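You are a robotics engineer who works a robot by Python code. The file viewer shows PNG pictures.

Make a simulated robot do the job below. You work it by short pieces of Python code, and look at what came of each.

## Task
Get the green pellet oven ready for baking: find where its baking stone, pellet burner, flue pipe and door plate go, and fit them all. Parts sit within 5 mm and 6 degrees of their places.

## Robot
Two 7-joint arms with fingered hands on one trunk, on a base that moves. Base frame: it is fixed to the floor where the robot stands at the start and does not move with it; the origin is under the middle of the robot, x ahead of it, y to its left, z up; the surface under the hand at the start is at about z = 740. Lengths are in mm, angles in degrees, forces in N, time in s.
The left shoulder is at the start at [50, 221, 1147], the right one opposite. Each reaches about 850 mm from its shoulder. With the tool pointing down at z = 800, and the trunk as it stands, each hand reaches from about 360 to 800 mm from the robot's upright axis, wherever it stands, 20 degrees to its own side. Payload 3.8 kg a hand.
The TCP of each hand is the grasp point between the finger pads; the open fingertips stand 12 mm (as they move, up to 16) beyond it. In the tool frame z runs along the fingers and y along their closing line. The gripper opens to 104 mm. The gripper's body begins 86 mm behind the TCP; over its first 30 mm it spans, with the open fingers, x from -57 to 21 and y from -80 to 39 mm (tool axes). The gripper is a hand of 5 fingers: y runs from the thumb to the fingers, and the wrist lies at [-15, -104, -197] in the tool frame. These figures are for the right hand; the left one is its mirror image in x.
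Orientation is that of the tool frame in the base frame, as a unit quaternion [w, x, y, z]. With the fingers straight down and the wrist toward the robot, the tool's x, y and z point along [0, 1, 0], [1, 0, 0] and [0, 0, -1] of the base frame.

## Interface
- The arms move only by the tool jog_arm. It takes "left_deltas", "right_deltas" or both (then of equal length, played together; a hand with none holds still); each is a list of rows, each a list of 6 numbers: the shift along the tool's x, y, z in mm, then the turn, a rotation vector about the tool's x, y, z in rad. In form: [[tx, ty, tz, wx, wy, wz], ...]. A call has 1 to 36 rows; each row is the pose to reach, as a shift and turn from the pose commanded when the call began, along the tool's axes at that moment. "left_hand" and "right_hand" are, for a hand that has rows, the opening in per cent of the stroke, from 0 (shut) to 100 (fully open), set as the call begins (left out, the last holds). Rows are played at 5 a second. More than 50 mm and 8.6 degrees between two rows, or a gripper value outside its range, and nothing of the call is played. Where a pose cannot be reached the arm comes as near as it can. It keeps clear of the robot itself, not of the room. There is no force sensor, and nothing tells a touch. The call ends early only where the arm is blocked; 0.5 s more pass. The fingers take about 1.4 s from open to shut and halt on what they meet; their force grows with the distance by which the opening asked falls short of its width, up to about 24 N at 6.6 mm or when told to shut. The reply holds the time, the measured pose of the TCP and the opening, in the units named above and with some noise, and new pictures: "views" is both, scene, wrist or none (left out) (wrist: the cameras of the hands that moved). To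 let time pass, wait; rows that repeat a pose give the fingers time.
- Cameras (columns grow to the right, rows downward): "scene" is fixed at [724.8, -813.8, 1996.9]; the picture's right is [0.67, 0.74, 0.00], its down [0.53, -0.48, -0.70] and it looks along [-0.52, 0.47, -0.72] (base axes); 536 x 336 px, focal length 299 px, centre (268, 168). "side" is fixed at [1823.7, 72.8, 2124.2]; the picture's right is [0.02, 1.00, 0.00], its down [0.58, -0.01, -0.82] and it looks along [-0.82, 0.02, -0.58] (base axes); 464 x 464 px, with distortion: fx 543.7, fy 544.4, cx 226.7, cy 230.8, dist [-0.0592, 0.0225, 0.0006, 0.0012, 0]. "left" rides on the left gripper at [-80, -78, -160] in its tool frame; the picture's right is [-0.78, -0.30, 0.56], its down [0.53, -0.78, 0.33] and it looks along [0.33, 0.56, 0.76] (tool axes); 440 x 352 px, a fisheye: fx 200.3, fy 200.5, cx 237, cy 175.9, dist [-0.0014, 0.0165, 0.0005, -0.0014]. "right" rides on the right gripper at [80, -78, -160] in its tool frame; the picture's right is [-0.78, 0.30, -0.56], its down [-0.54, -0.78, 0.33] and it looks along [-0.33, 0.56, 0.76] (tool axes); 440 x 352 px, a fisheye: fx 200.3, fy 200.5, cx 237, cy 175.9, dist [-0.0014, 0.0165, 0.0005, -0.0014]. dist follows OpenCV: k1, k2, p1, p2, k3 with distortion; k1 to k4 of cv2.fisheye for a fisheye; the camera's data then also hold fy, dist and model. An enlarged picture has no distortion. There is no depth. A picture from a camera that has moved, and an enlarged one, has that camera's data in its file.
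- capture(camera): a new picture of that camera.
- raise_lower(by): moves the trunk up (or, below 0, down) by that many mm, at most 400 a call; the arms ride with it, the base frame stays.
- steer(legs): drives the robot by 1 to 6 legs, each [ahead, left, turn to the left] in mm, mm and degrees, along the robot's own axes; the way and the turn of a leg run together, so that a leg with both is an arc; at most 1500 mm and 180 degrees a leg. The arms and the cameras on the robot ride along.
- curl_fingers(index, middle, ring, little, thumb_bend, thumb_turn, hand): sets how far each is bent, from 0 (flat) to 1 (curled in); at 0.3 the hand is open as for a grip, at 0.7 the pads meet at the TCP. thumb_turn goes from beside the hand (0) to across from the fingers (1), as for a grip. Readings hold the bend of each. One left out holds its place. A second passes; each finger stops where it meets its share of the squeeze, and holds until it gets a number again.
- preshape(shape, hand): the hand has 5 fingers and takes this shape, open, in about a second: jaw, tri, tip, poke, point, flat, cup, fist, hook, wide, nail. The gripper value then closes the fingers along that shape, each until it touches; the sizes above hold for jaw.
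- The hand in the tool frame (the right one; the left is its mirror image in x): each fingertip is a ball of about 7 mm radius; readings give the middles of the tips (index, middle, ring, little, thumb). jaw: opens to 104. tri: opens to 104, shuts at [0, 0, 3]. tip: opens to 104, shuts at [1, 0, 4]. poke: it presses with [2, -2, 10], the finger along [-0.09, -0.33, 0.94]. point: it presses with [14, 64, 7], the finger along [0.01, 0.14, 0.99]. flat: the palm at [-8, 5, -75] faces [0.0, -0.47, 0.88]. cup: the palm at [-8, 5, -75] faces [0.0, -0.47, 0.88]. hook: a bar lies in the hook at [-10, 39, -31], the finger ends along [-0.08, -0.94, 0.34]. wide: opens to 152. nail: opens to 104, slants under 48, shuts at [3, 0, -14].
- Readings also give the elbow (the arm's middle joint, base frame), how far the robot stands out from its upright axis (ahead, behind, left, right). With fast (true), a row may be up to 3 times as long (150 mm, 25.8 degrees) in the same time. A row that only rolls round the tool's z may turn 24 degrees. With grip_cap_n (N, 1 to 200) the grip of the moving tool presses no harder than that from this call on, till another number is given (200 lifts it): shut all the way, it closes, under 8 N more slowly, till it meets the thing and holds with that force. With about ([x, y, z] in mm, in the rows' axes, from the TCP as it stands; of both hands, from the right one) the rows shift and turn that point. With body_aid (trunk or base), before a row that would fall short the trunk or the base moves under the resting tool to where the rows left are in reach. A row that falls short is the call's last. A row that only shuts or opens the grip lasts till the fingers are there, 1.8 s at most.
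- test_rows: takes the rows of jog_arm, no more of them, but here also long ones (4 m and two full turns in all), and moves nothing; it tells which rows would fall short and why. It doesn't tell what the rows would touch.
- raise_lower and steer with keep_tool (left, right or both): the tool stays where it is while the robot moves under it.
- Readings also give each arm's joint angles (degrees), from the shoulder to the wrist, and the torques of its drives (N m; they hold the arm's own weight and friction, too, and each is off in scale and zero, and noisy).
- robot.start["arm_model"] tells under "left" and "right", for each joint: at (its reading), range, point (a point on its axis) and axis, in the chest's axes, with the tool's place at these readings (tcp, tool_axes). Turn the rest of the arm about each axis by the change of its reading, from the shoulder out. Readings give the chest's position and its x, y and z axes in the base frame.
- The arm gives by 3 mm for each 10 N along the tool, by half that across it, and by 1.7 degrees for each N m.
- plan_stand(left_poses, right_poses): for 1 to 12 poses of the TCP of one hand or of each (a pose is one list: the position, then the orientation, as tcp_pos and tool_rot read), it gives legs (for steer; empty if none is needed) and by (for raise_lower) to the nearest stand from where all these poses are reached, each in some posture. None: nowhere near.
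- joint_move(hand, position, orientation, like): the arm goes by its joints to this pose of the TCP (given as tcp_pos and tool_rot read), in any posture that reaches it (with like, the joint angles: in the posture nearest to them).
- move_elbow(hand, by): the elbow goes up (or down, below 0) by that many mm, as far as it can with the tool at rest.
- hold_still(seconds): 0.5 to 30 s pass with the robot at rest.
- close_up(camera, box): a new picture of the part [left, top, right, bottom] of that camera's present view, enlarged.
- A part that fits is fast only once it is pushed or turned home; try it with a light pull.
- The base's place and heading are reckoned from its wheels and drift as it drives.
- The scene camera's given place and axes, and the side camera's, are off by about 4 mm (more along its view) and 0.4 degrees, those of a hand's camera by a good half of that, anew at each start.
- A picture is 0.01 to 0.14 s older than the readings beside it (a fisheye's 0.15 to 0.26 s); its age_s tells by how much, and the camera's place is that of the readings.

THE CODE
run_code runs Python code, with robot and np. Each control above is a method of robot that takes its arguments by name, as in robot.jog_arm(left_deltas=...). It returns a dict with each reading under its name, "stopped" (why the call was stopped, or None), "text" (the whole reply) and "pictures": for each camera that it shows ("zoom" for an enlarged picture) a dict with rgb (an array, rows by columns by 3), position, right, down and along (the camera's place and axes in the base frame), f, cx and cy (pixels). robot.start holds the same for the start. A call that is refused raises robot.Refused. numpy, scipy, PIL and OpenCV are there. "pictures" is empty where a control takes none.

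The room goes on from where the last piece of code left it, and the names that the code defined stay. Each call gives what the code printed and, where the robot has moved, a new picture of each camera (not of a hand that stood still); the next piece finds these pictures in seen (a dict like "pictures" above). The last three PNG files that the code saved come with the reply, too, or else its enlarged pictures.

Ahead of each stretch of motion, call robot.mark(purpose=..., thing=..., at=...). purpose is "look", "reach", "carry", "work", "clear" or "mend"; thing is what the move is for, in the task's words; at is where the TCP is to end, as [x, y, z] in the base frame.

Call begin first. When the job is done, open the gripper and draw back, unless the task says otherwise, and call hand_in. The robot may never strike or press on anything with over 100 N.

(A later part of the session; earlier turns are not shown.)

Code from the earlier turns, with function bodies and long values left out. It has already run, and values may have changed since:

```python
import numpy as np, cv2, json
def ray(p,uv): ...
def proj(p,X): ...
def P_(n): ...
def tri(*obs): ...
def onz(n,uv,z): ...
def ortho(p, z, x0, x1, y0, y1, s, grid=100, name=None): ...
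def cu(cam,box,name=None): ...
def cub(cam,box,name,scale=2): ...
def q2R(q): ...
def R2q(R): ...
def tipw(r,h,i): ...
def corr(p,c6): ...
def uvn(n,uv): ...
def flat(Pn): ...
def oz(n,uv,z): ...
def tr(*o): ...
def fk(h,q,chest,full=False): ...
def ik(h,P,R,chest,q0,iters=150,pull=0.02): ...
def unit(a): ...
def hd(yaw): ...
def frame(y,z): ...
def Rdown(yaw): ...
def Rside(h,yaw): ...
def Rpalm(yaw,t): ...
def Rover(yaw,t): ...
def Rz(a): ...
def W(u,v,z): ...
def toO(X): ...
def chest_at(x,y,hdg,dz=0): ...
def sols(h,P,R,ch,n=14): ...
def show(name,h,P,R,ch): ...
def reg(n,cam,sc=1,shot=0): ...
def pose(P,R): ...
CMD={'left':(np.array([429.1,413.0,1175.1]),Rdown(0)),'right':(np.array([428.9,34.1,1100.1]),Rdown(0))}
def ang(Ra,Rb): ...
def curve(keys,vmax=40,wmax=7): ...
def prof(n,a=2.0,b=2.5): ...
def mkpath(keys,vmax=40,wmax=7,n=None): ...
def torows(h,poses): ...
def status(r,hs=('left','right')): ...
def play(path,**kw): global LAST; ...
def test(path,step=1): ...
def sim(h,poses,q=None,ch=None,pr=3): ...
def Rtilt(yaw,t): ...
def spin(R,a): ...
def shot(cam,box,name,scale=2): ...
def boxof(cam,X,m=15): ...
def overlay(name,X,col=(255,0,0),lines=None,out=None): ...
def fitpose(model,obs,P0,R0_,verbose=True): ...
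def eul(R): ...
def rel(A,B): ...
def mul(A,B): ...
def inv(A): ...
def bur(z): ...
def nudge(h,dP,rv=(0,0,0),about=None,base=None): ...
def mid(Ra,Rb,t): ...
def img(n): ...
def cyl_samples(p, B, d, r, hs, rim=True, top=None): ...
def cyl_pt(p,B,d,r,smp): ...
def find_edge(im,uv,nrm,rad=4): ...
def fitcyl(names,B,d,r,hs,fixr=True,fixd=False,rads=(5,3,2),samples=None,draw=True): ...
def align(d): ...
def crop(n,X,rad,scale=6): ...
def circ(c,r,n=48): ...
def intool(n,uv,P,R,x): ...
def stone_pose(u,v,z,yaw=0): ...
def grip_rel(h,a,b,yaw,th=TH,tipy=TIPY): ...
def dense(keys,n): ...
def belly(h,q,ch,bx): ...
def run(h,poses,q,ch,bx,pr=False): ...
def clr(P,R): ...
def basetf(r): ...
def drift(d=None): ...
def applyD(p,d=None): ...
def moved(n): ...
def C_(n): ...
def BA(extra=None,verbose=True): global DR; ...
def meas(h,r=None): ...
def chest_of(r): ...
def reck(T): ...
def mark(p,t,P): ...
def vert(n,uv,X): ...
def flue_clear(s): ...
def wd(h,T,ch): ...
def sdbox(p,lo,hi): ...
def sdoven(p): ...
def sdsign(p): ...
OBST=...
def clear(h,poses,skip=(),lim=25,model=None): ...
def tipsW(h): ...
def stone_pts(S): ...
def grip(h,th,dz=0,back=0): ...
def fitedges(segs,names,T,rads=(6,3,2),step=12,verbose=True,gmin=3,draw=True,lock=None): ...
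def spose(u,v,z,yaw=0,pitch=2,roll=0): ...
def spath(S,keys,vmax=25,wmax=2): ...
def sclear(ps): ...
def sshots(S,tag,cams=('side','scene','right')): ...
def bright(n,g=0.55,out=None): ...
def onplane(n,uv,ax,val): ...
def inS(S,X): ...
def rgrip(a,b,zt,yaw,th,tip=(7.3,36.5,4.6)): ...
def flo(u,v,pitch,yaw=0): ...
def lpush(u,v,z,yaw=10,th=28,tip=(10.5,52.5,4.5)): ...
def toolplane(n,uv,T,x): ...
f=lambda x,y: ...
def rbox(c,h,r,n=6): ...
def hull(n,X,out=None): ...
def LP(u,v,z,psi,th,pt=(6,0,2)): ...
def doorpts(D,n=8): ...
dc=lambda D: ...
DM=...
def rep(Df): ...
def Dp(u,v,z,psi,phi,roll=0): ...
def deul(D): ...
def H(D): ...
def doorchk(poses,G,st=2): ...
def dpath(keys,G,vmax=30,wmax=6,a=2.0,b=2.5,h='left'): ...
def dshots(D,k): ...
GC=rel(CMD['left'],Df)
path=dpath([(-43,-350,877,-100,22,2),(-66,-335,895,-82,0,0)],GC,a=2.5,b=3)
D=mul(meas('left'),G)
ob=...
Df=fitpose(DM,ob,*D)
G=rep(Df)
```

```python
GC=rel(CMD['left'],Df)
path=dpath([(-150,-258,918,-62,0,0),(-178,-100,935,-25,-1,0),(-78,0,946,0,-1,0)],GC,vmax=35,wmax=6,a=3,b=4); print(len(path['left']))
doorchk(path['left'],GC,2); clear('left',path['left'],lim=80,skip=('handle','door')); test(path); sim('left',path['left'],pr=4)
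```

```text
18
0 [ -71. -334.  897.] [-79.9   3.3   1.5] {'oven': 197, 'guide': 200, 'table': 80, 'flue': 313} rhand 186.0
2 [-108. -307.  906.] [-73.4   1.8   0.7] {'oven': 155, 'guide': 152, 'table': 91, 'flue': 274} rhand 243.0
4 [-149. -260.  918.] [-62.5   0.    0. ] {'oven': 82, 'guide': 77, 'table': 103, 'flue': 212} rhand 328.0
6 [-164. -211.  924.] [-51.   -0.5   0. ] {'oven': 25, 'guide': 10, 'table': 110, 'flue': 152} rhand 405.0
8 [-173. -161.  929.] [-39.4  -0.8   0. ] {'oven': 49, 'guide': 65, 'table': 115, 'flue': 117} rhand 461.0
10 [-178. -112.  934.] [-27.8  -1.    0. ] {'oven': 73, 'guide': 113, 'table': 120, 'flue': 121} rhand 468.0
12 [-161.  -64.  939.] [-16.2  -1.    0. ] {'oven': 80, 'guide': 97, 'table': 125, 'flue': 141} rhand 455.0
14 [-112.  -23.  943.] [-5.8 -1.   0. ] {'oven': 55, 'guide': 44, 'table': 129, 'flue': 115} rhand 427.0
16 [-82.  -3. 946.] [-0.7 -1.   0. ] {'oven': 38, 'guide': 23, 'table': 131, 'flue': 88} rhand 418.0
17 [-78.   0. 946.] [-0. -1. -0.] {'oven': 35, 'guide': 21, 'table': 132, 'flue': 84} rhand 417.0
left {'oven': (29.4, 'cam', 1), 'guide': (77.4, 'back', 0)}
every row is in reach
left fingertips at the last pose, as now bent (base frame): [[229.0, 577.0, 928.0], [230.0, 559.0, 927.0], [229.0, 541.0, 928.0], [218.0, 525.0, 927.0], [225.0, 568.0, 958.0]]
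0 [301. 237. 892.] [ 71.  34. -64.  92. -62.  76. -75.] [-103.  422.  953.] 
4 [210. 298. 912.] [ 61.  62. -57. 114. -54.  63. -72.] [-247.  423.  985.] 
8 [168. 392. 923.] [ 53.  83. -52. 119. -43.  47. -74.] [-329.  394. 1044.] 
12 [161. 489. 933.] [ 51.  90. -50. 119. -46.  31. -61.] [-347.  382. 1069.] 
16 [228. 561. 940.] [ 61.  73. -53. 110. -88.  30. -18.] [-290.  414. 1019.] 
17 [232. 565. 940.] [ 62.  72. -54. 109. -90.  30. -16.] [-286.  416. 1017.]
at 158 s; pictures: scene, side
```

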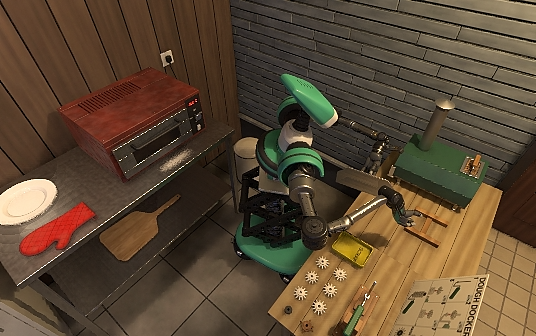

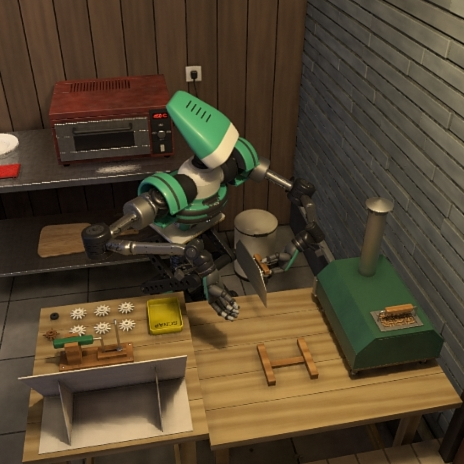

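```python
path=dpath([(-172,-262,925,-62,0,0),(-190,-110,940,-26,-1,0),(-78,0,946,0,-1,0)],GC,vmax=35,wmax=6,a=3,b=4); print(len(path['left']))
doorchk(path['left'],GC,1); clear('left',path['left'],lim=80,skip=('handle','door'))
ok=min(min(OBST[k](toO(p)) for p in doorpts(mul(T,GC)) for k in ('oven','guide')) for T in path['left']); print(ok)
if ok>18:
    mark('carry','door plate',H(Dp(-46,0,866,0,0))[0])
    r=play(path); SH=64; D=mul(meas('left'),G); dshots(D,64)
```

```text
19
0 [ -72. -335.  898.] [-80.1   3.4   1.5] {'oven': 198, 'guide': 201, 'table': 80, 'flue': 315} rhand 186.0
1 [ -87. -328.  902.] [-78.2   2.9   1.3] {'oven': 187, 'guide': 187, 'table': 85, 'flue': 304} rhand 204.0
2 [-112. -315.  908.] [-75.    2.1   0.9] {'oven': 167, 'guide': 163, 'table': 92, 'flue': 286} rhand 236.0
3 [-139. -298.  915.] [-70.9   1.2   0.4] {'oven': 141, 'guide': 136, 'table': 99, 'flue': 265} rhand 275.0
4 [-163. -278.  922.] [-65.8   0.3   0.1] {'oven': 109, 'guide': 103, 'table': 106, 'flue': 241} rhand 317.0
5 [-174. -254.  926.] [-60.1  -0.1   0. ] {'oven': 75, 'guide': 67, 'table': 111, 'flue': 211} rhand 354.0
6 [-179. -231.  930.] [-54.4  -0.4   0. ] {'oven': 49, 'guide': 35, 'table': 115, 'flue': 182} rhand 389.0
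7 [-183. -207.  932.] [-48.7  -0.6   0. ] {'oven': 46, 'guide': 31, 'table': 118, 'flue': 158} rhand 425.0
8 [-186. -182.  935.] [-43.   -0.8   0. ] {'oven': 56, 'guide': 51, 'table': 120, 'flue': 140} rhand 455.0
9 [-188. -158.  937.] [-37.3  -0.9   0. ] {'oven': 67, 'guide': 82, 'table': 122, 'flue': 130} rhand 471.0
10 [-190. -134.  938.] [-31.6  -1.    0. ] {'oven': 77, 'guide': 108, 'table': 124, 'flue': 129} rhand 473.0
11 [-190. -110.  940.] [-25.9  -1.    0. ] {'oven': 88, 'guide': 127, 'table': 126, 'flue': 137} rhand 474.0
12 [-182.  -86.  942.] [-20.2  -1.    0. ] {'oven': 92, 'guide': 126, 'table': 128, 'flue': 145} rhand 470.0
13 [-162.  -62.  943.] [-14.5  -1.    0. ] {'oven': 85, 'guide': 97, 'table': 129, 'flue': 145} rhand 454.0
14 [-136.  -40.  944.] [-9.4 -1.   0. ] {'oven': 71, 'guide': 68, 'table': 130, 'flue': 133} rhand 438.0
15 [-112.  -22.  945.] [-5.3 -1.   0. ] {'oven': 56, 'guide': 45, 'table': 131, 'flue': 115} rhand 427.0
16 [-94. -10. 946.] [-2.4 -1.   0. ] {'oven': 45, 'guide': 30, 'table': 131, 'flue': 100} rhand 421.0
17 [-82.  -3. 946.] [-0.7 -1.   0. ] {'oven': 38, 'guide': 23, 'table': 132, 'flue': 88} rhand 418.0
18 [-78.   0. 946.] [-0. -1.  0.] {'oven': 35, 'guide': 21, 'table': 132, 'flue': 84} rhand 417.0
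left {'oven': (33.7, 'cam', 1), 'guide': (78.0, 'back', 0)}
20.99601862405731
t 161.9 stopped None base [-43.7, -46.9, 47.4] chest [-19.6, -18.8, 1089.9]
left [231.5  566.35 941.2 ] err [-0.28  1.55  0.95] 0.52 open 14.6 q [57.3, 70.9, -48.7, 108.4, -90.5, 31.6, -16.5] elbow [-290.0, 409.5, 1011.7]
   bend [0.64, 0.66, 0.66, 0.7, 0.62, 1.0] tips [[-9.3, 14.0, 4.0], [10.4, 14.0, 3.7], [26.7, 12.3, 0.1], [41.8, 10.7, -13.3], [-1.6, -16.7, 3.3]] tq [13.39, 6.62, 11.84, 2.65, 0.44, -2.14, -0.07]
at 162 s; pictures: scene, left, side, s64.png, c64.png, l64.png
```

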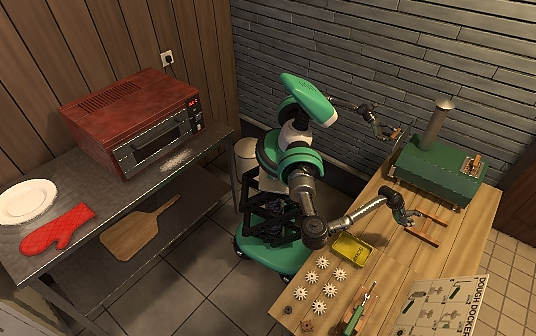

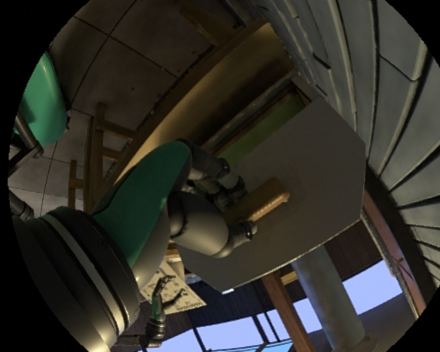

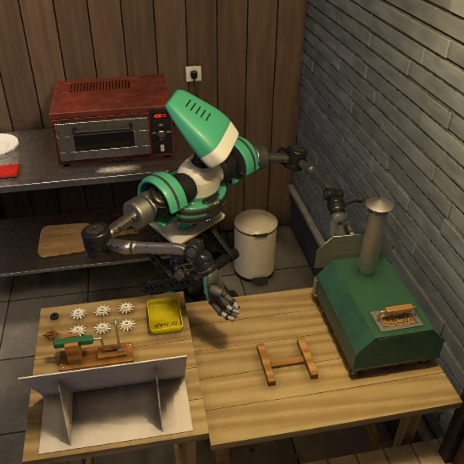

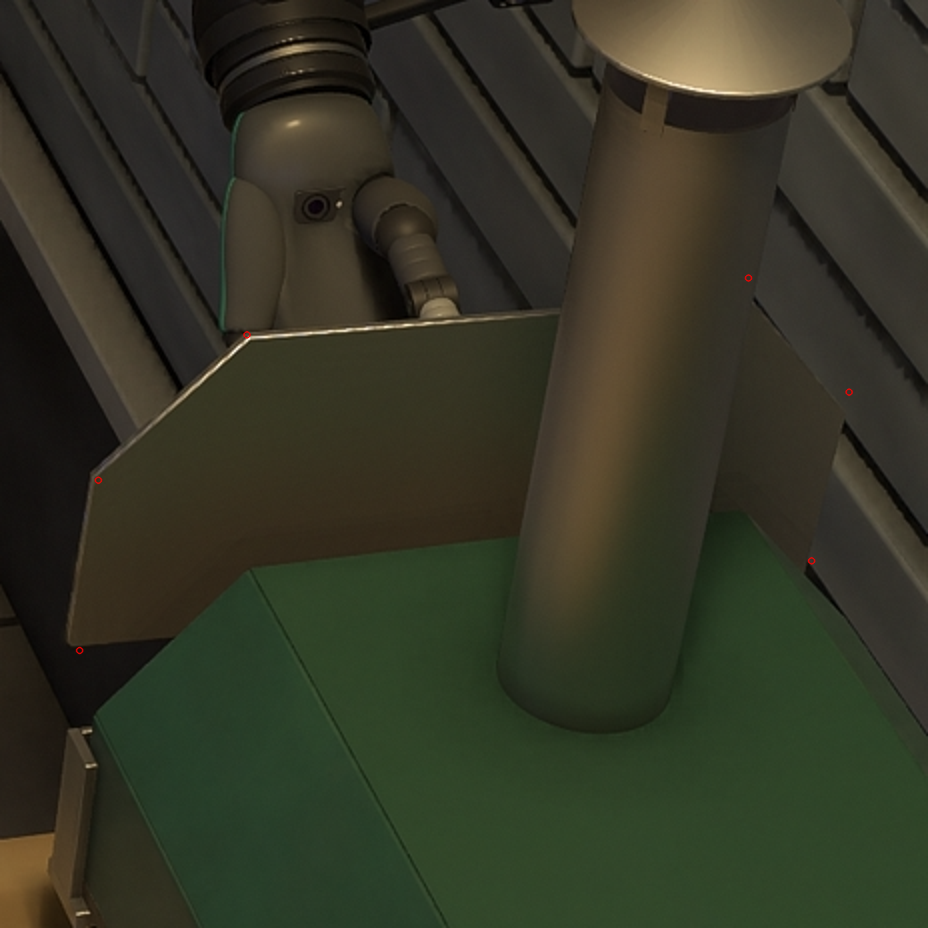

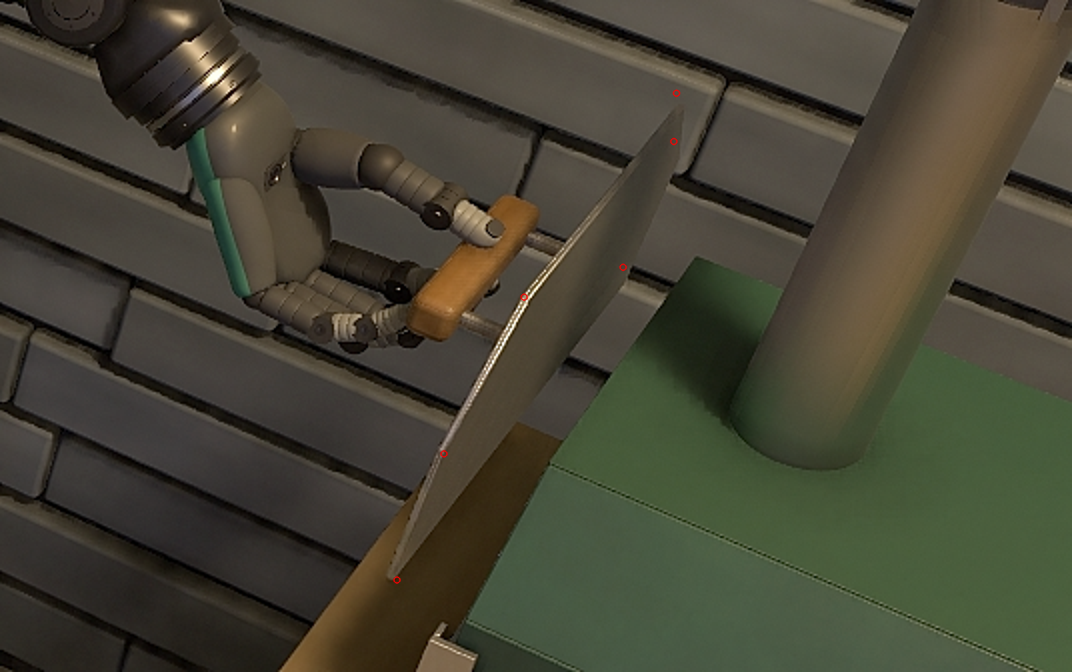

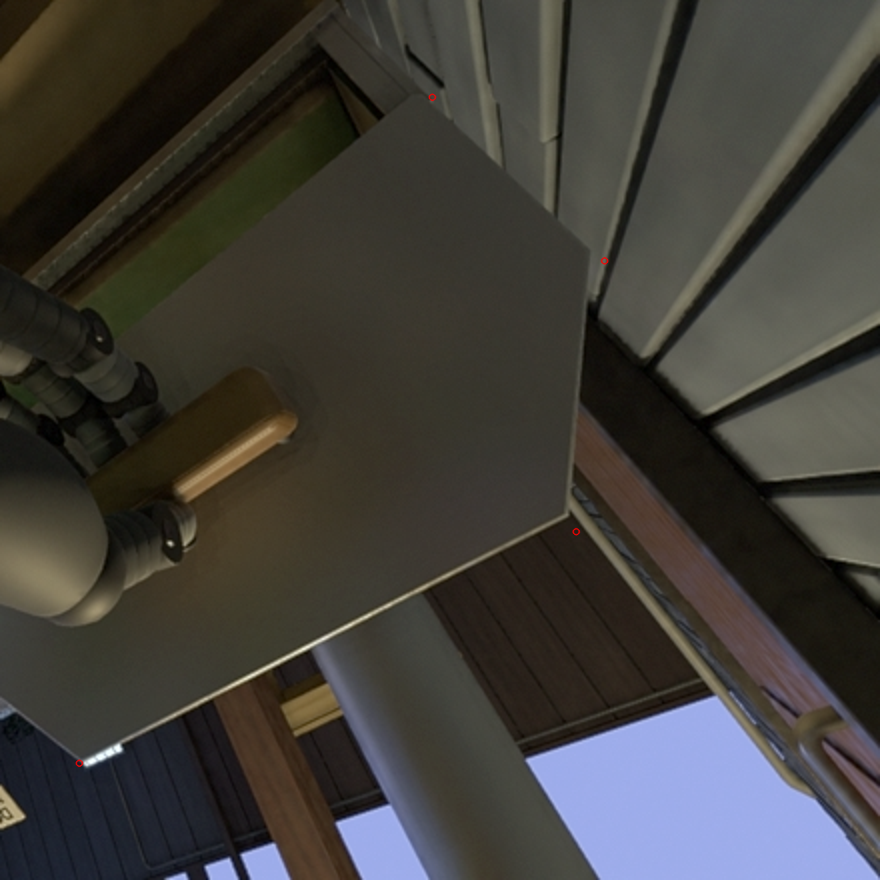

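```python
ob=[('TL','s64',(247,335)),('SL','s64',(92,472)),('BL','s64',(67,642)),('SR','s64',(843,415)),('TL','c64',(525,298)),('SL','c64',(441,450)),('BL','c64',(388,577)),('TR','c64',(680,104)),('BR','l64',(421,92)),('SR','l64',(588,251)),('TR','l64',(568,513)),('TL','l64',(80,760))]
Df=fitpose(DM,ob,*D); G=rep(Df); print(deul(Df))
Dg=fitpose(DM,ob[:8],*D); print(toO(Dg[0]),deul(Dg))
T3=lambda *o: (toO(tr(*o)[0]).round(1), np.round(tr(*o)[1],1))
print('roof R',T3(('s64',(251,568)),('c64',(550,464))),'roof L',T3(('s64',(746,510)),('c64',(695,257))),'shoulder R',T3(('s64',(94,716)),('c64',(465,622))))
print('lip tip R',T3(('s64',(91,730)),('c64',(442,625))))
for k,a,b in (('TL',(247,335),(525,298)),('SL',(92,472),(441,450)),('BL',(67,642),(388,577))): print(k,T3(('s64',a),('c64',b)))
shot('left',[275,60,345,130],'l64b'); bright('l64b',0.5); overlay('l64b',dc(Df)+[W(-10.5,152,790),W(-10.5,138,790),W(0,135,800),W(-10.5,152,854.5)])
```

```text
res [0.5  1.21 0.82 2.29 0.72 0.83 0.52 0.47 2.09 0.8  0.84 0.47]
handle centre [-77.5   1.8 943.9] in hand [ 4.6 -2.2  4.5] rot vs grasp (tool axes) [-1.6 -2.4 -2.1]
{'BL': [-39.0, -145.2, 872.3], 'BR': [-34.6, 143.7, 864.8], 'SR': [-33.8, 146.2, 943.3], 'TR': [-34.0, 98.0, 1002.3], 'TL': [-36.9, -92.5, 1007.3], 'SL': [-38.2, -143.7, 950.9]}
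tips in door [[2.5, 14.6, -15.4], [1.5, -5.1, -16.4], [-2.8, -21.3, -16.1], [-16.8, -35.9, -17.2], [-3.1, 5.6, 14.4]]
[-0.9  0.6 -1.5]
res [0.35 0.46 0.44 0.74 0.86 0.36 0.66 0.68]
[-77.25   0.61 943.84] [-0.7  0.4 -1.9]
roof R (array([  0.5, -95.9, 930.6]), array([0.3, 0.3])) roof L (array([ -0.7,  93.9, 929.1]), array([0.5, 0.5])) shoulder R (array([   0.4, -148.4,  869.8]), array([0.1, 0.1]))
lip tip R (array([  -8.4, -144.5,  857.1]), array([1.7, 1.7]))
TL (array([ -36.4,  -93.4, 1007.4]), array([0.2, 0.2]))
SL (array([ -37.3, -145.1,  952.8]), array([0., 0.]))
BL (array([ -38.4, -146.2,  873.4]), array([0.3, 0.3]))
at 162 s; pictures: l64b.png
```

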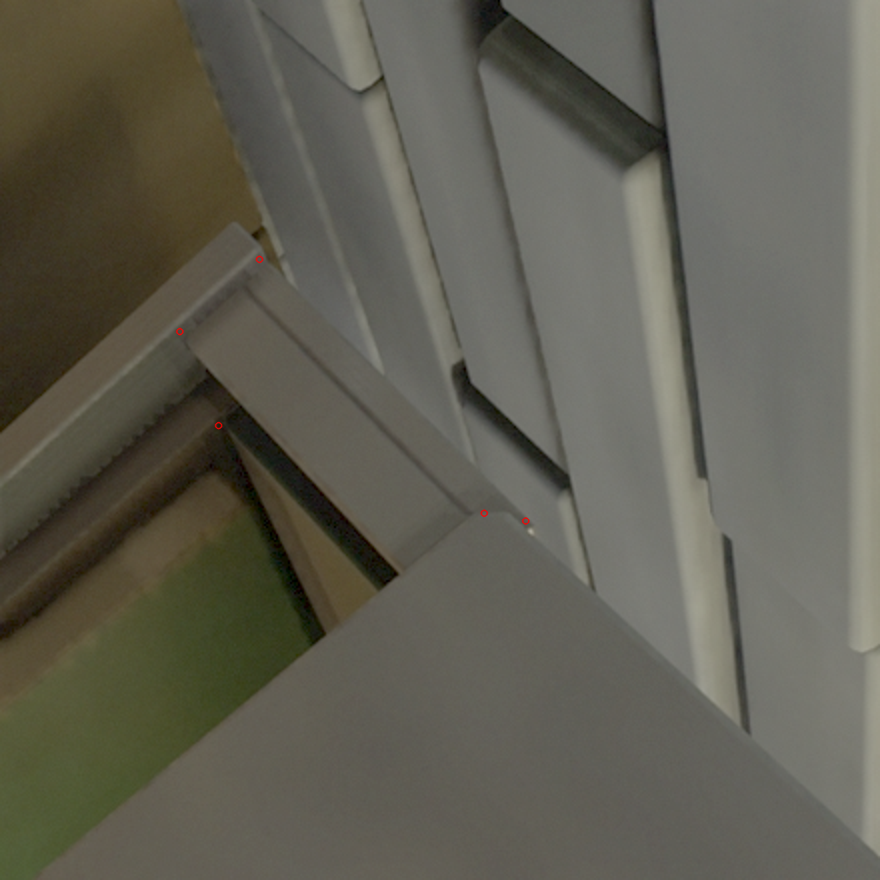

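```python
Df=Dp(-77.3,0.8,943.9,-0.8,0.5,-1.8); G=rel(meas('left'),Df); GC=rel(CMD['left'],Df)
path=dpath([(-55,-0.9,941,0,0,0),(-46.5,-0.9,936,0,0,0)],GC,vmax=10,wmax=2); print(len(path['left']))
r=play(path); SH=65; D=mul(meas('left'),G); print(toO(D[0]),deul(D)); X=dc(D)
shot('side',boxof('side',X,8),'s65'); overlay('s65',X)
shot('scene',boxof('scene',X,6),'c65'); bright('c65',0.7); overlay('c65',X)
shot('left',[285,65,355,135],'l65'); bright('l65',0.5); overlay('l65',X)
```

```text
6
t 163.3 stopped None base [-43.7, -46.9, 47.4] chest [-19.6, -18.8, 1089.9]
left [261.23 568.93 933.6 ] err [-1.18  0.72  1.15] 0.29 open 14.1 q [59.5, 64.4, -50.6, 105.1, -100.1, 32.1, -11.5] elbow [-264.4, 420.1, 995.7]
   bend [0.63, 0.66, 0.69, 0.7, 0.63, 1.0] tips [[-3.0, 14.9, 3.8], [9.4, 12.7, 3.2], [27.3, 10.1, -1.2], [41.8, 10.7, -13.3], [-1.6, -16.7, 3.3]] tq [14.41, 5.46, 11.58, 3.65, 0.13, -2.22, -0.03]
[-47.51  -1.56 936.14] [-0.2 -0.1  0.2]
at 163 s; pictures: scene, left, side, s65.png, c65.png, l65.png
```

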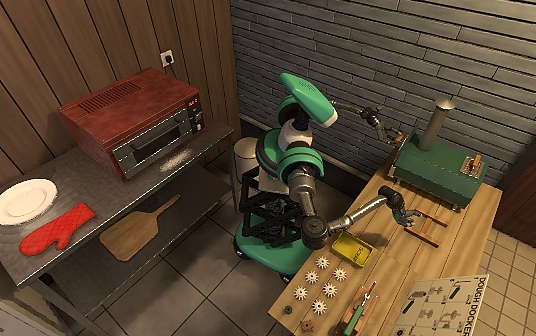

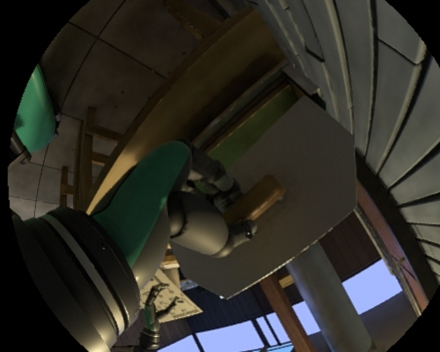

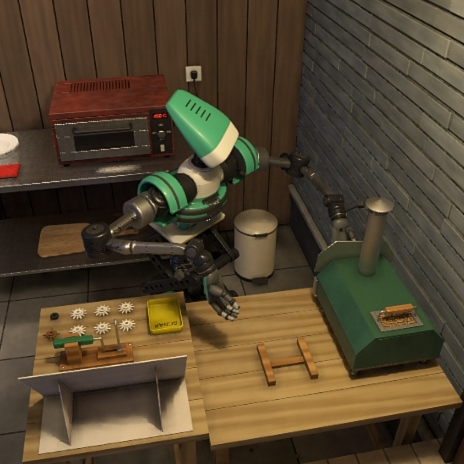

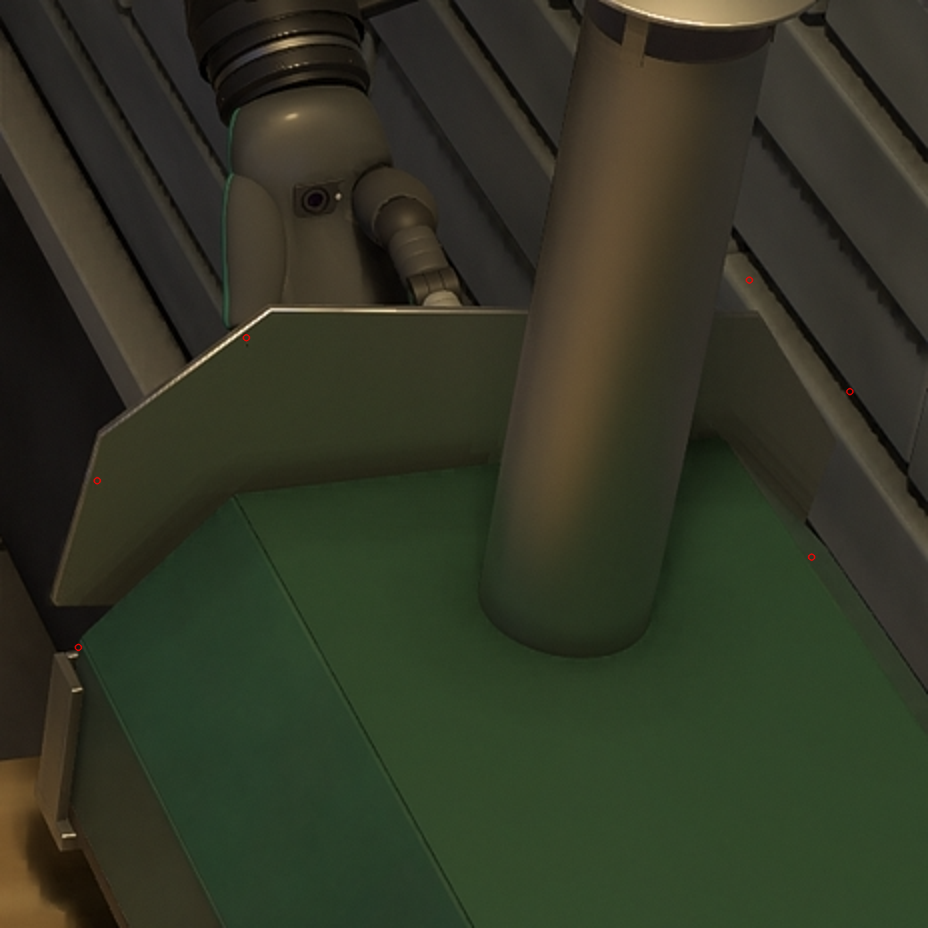

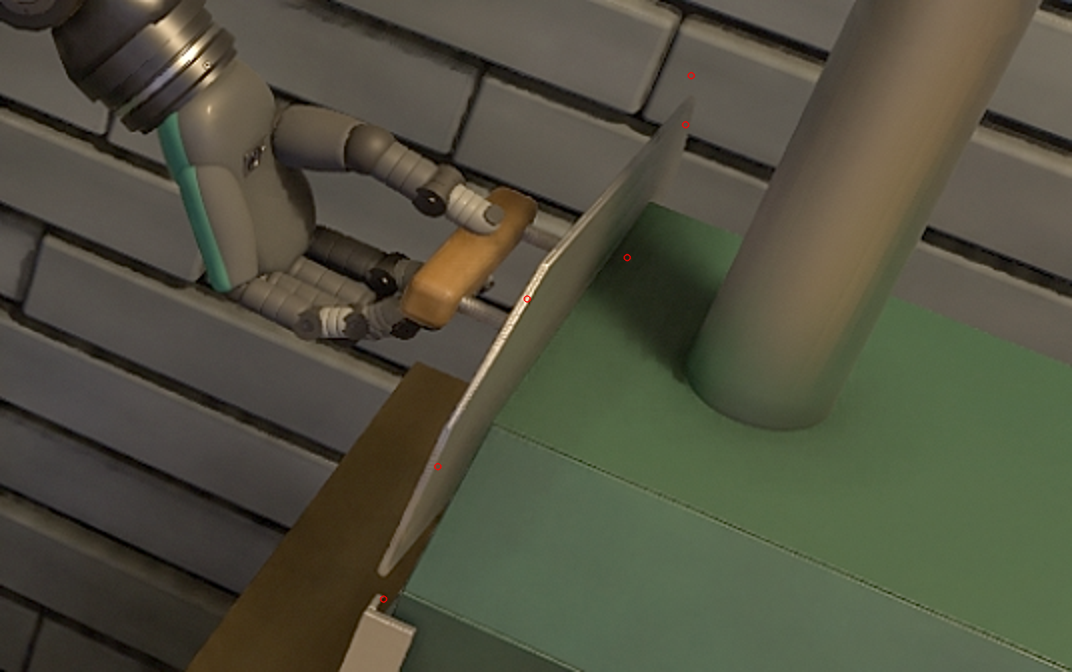

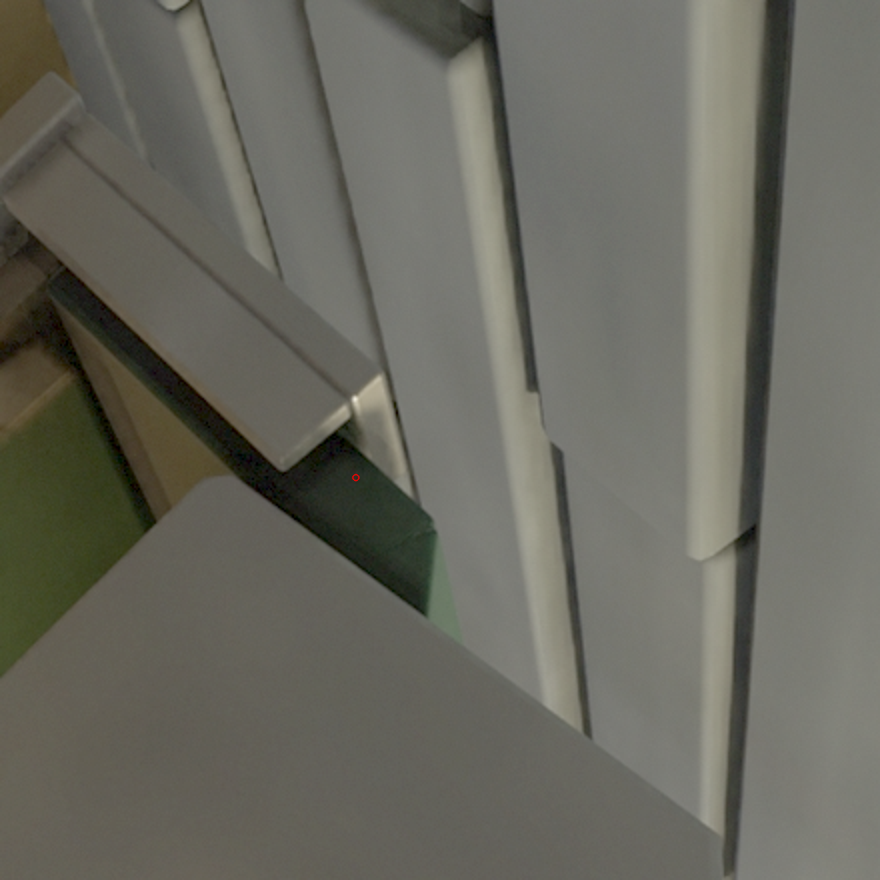

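```python
shot('left',[200,90,400,290],'l65b'); bright('l65b',0.6)
shot('side',boxof('side',X,8),'s65b')
shot('scene',boxof('scene',X,6),'c65b'); bright('c65b',0.7)
print(robot.capture(camera='left')['text'])
```

```text
taken
at 163 s; pictures: l65b.png, s65b.png, c65b.png
```

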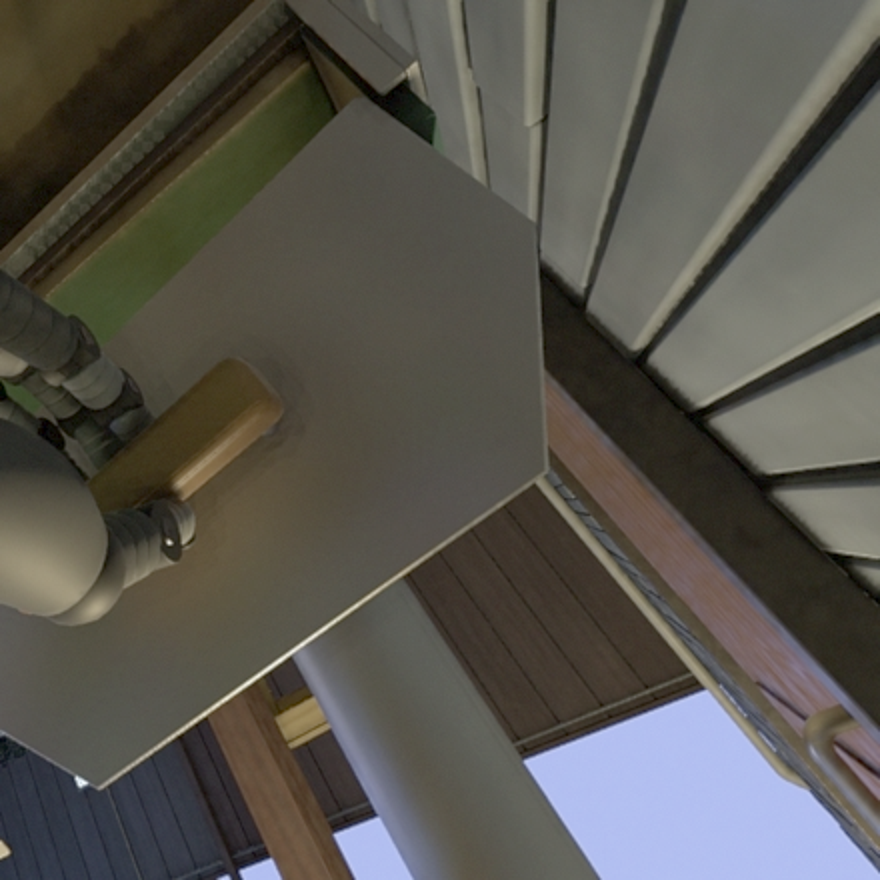

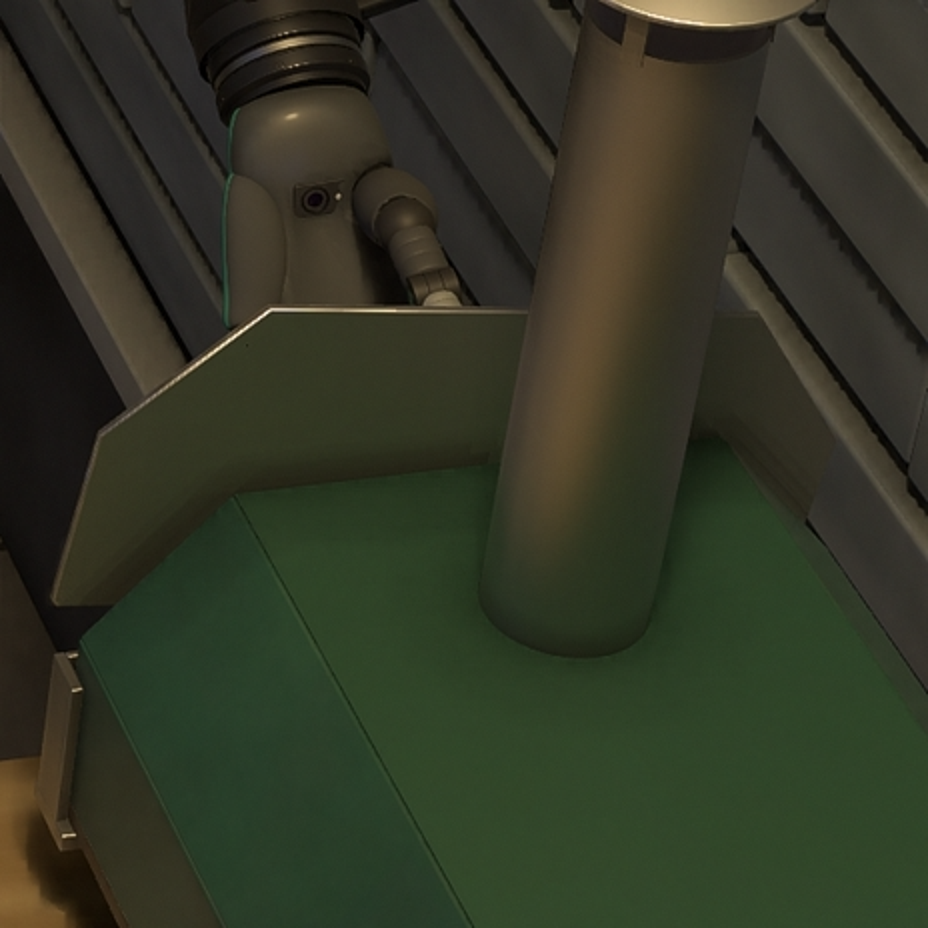

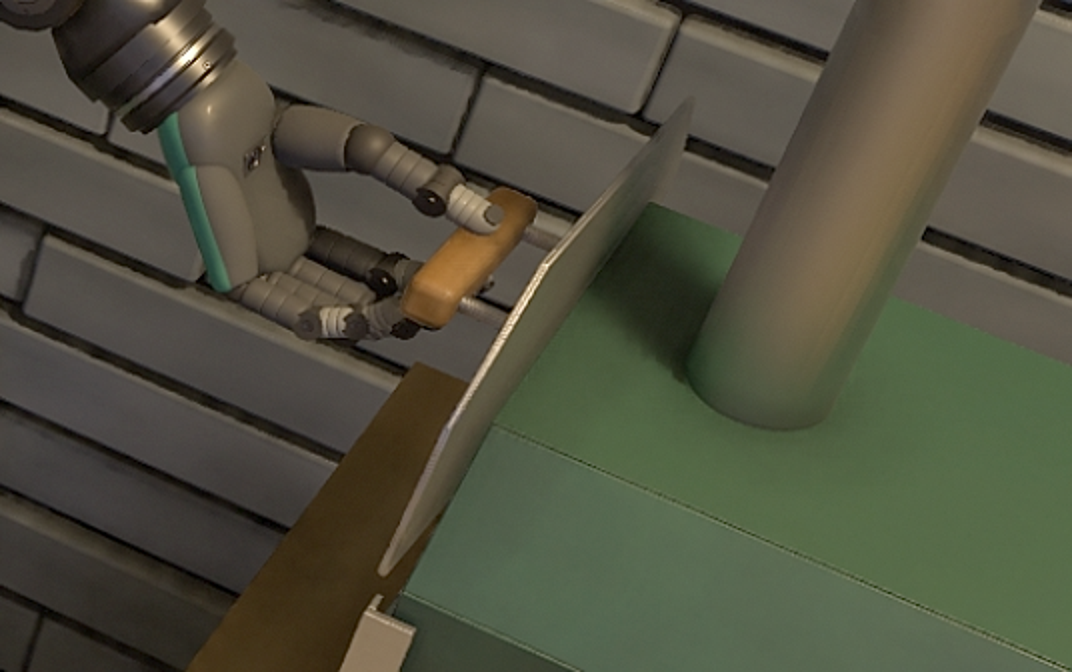

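```python
ob=[('TL','s65b',(270,306)),('SL','s65b',(98,434)),('BL','s65b',(50,602)),('TR','s65b',(758,311)),('SR','s65b',(836,438)),('TL','c65b',(543,263)),('SL','c65b',(444,429)),('BL','c65b',(378,574)),('TR','c65b',(690,99)),('BR','l65b',(359,94)),('SR','l65b',(536,225)),('TR','l65b',(546,474)),('TL','l65b',(100,787))]
Df=fitpose(DM,ob,*D); G=rep(Df); print(deul(Df))
Dg=fitpose(DM,ob[:9],*D); print(toO(Dg[0]),deul(Dg))
```

```text
res [1.13 0.41 1.32 1.33 1.98 1.87 0.44 0.76 2.98 2.28 2.34 1.51 1.83]
handle centre [-47.3  -2.1 937.8] in hand [ 6.  -3.8  5.3] rot vs grasp (tool axes) [-2.6 -2.  -9.6]
{'BL': [-11.3, -155.6, 879.9], 'BR': [-3.6, 131.2, 845.3], 'SR': [-1.9, 141.0, 923.3], 'TR': [-1.9, 98.6, 986.5], 'TL': [-6.9, -90.6, 1009.3], 'SL': [-9.5, -146.8, 957.9]}
tips in door [[1.8, 12.2, -16.8], [0.7, -0.4, -17.0], [-4.2, -18.3, -18.4], [-16.1, -32.0, -23.5], [-4.1, 5.3, 13.5]]
[-1.7  1.1 -6.9]
res [0.56 0.66 0.59 0.74 0.52 1.2  0.67 0.47 1.11]
[-47.63  -2.94 936.79] [-1.3  0.8 -7.7]
at 163 s; pictures: none, as the robot has not moved
```

```python
Df=Dp(-47.5,-2.7,937.1,-1.4,0.9,-7.4); G=rel(meas('left'),Df); GC=rel(CMD['left'],Df)
path=dpath([(-46.5,-1.5,937.5,-0.6,0.2,-3.5),(-45.3,-0.9,936,0,-0.6,0)],GC,vmax=10,wmax=2); print(len(path['left']))
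mark('mend','door plate',path['left'][-1][0])
r=play(path); SH=66; D=mul(meas('left'),G); print(toO(D[0]),deul(D)); X=dc(D)
shot('side',boxof('side',X,8),'s66'); overlay('s66',X)
shot('scene',boxof('scene',X,6),'c66'); bright('c66',0.7); overlay('c66',X)
shot('left',[285,65,355,135],'l66'); bright('l66',0.5); overlay('l66',X)
```

```text
6
t 164.8 stopped None base [-43.7, -46.9, 47.4] chest [-19.7, -18.9, 1089.9]
left [262.36 571.92 933.3 ] err [-1.81  1.11  1.22] 0.45 open 13.7 q [58.1, 64.4, -51.0, 106.8, -112.3, 28.8, -6.8] elbow [-265.1, 415.7, 989.3]
   bend [0.63, 0.66, 0.68, 0.7, 0.63, 1.0] tips [[-5.1, 15.1, 4.8], [10.0, 14.9, 2.8], [27.2, 11.1, -0.1], [41.8, 10.7, -13.3], [-1.6, -16.7, 3.3]] tq [14.04, 5.11, 11.7, 3.32, -0.07, -2.56, -0.12]
[-45.88  -0.26 936.02] [-0.4 -1.  -0. ]
at 165 s; pictures: scene, left, side, s66.png, c66.png, l66.png
```

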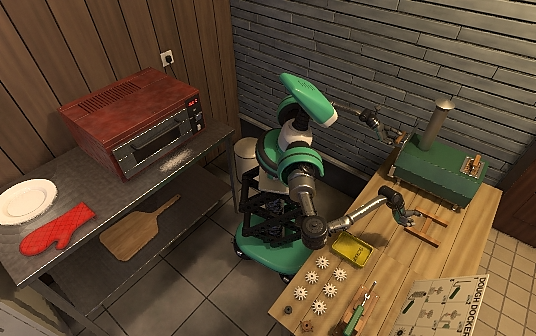

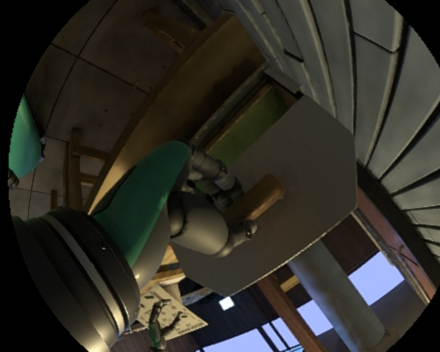

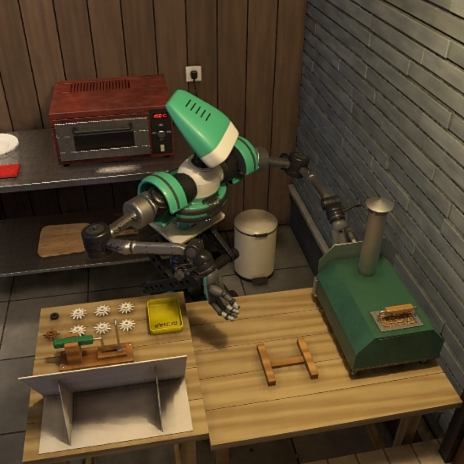

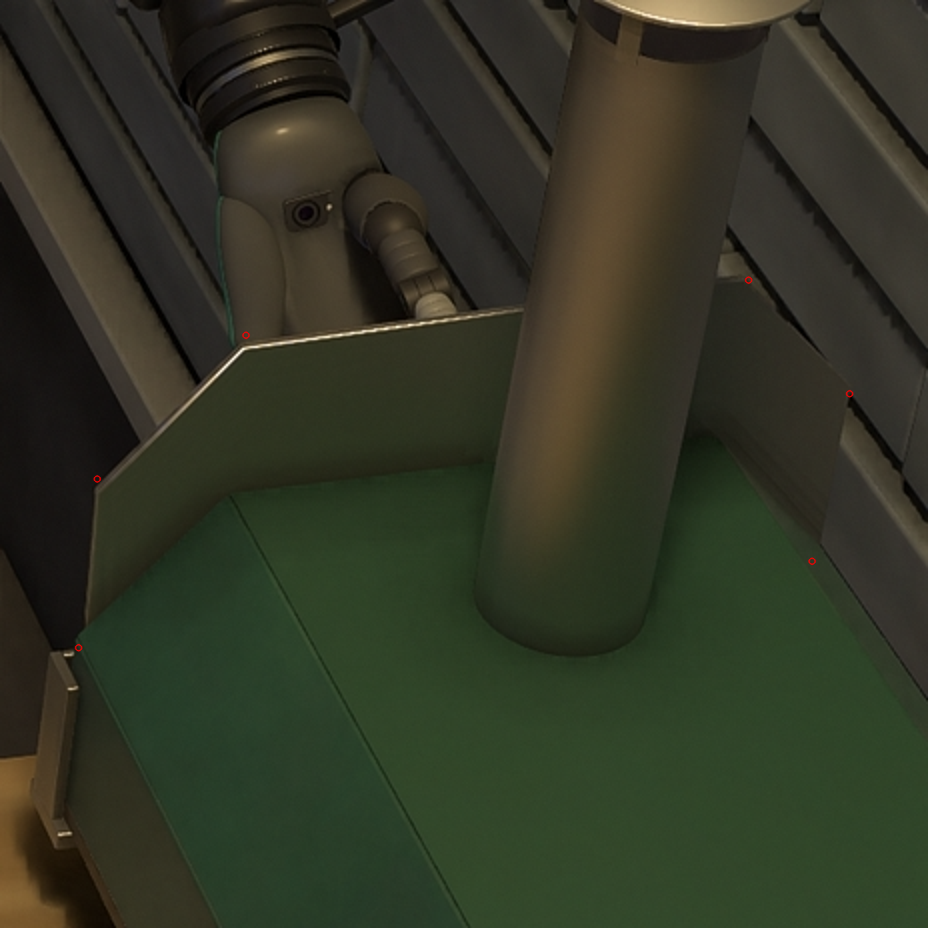

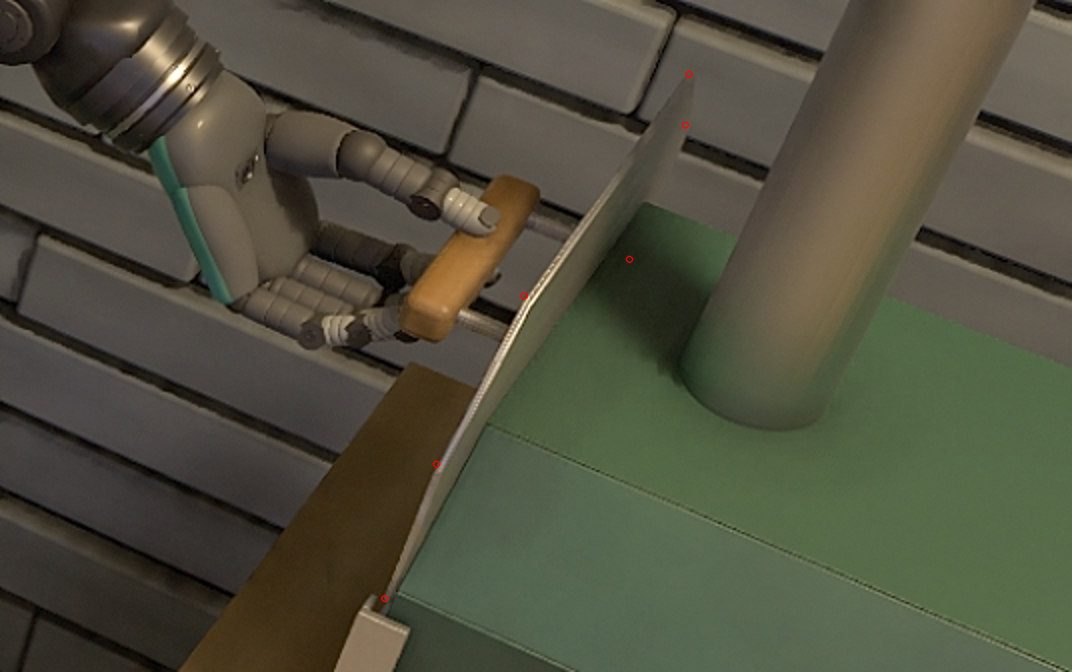

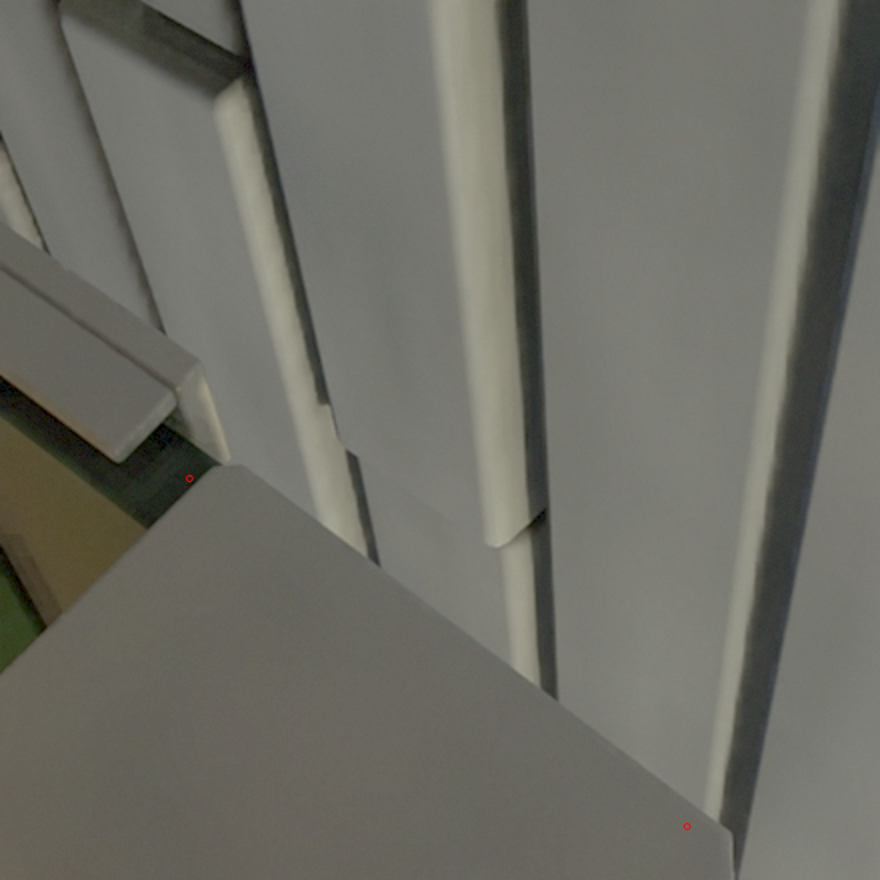

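```python
ob=[('TL','s66',(244,345)),('SL','s66',(96,486)),('TR','s66',(746,277)),('SR','s66',(850,394)),('TL','c66',(525,304)),('SL','c66',(436,470)),('TR','c66',(690,74))]
Dg=fitpose(DM,ob,*D); print(toO(Dg[0]),deul(Dg)); rep(Dg)
print('left corner',[onplane('l66',(229,459),0,u).round(1) for u in (-5,-3,-1)], 'plate inner top',onplane('l66',(176,388),2,854.5),'lip back',onplane('l66',(174,408),2,854.5),'lip tip',onplane('l66',(118,462),2,854.5))
shot('scene',[380,156,402,178],'c66b'); bright('c66b',0.7); overlay('c66b',dc(Dg))
shot('side',[303,262,333,292],'s66b'); bright('s66b',0.7); overlay('s66b',dc(Dg))
shot('left',[280,78,320,118],'l66b'); bright('l66b',0.5)
```

```text
res [0.82 0.54 1.19 1.06 0.61 0.36 0.42]
[-45.13  -0.47 935.36] [-0.2 -0.6  0.9]
handle centre [-45.1  -0.5 935.4] in hand [ 7.  -2.4  5.6] rot vs grasp (tool axes) [-2.8 -2.3 -9.2]
{'BL': [-3.4, -144.0, 858.6], 'BR': [-2.2, 145.0, 863.0], 'SR': [-3.1, 144.3, 941.6], 'TR': [-3.9, 93.7, 998.5], 'TL': [-4.7, -96.9, 995.7], 'SL': [-4.3, -145.7, 937.2]}
tips in door [[2.4, 14.8, -15.1], [0.2, 0.0, -17.8], [-3.5, -17.4, -17.6], [-16.8, -31.3, -21.9], [-4.6, 6.2, 14.9]]
left corner [array([ -5. , 147.6, 865.8]), array([ -3. , 148.3, 864.6]), array([ -1. , 148.9, 863.4])] plate inner top [ -8.29 149.81 854.5 ] lip back [ -5.37 148.69 854.5 ] lip tip [ -6.13 139.26 854.5 ]
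at 165 s; pictures: c66b.png, s66b.png, l66b.png
```

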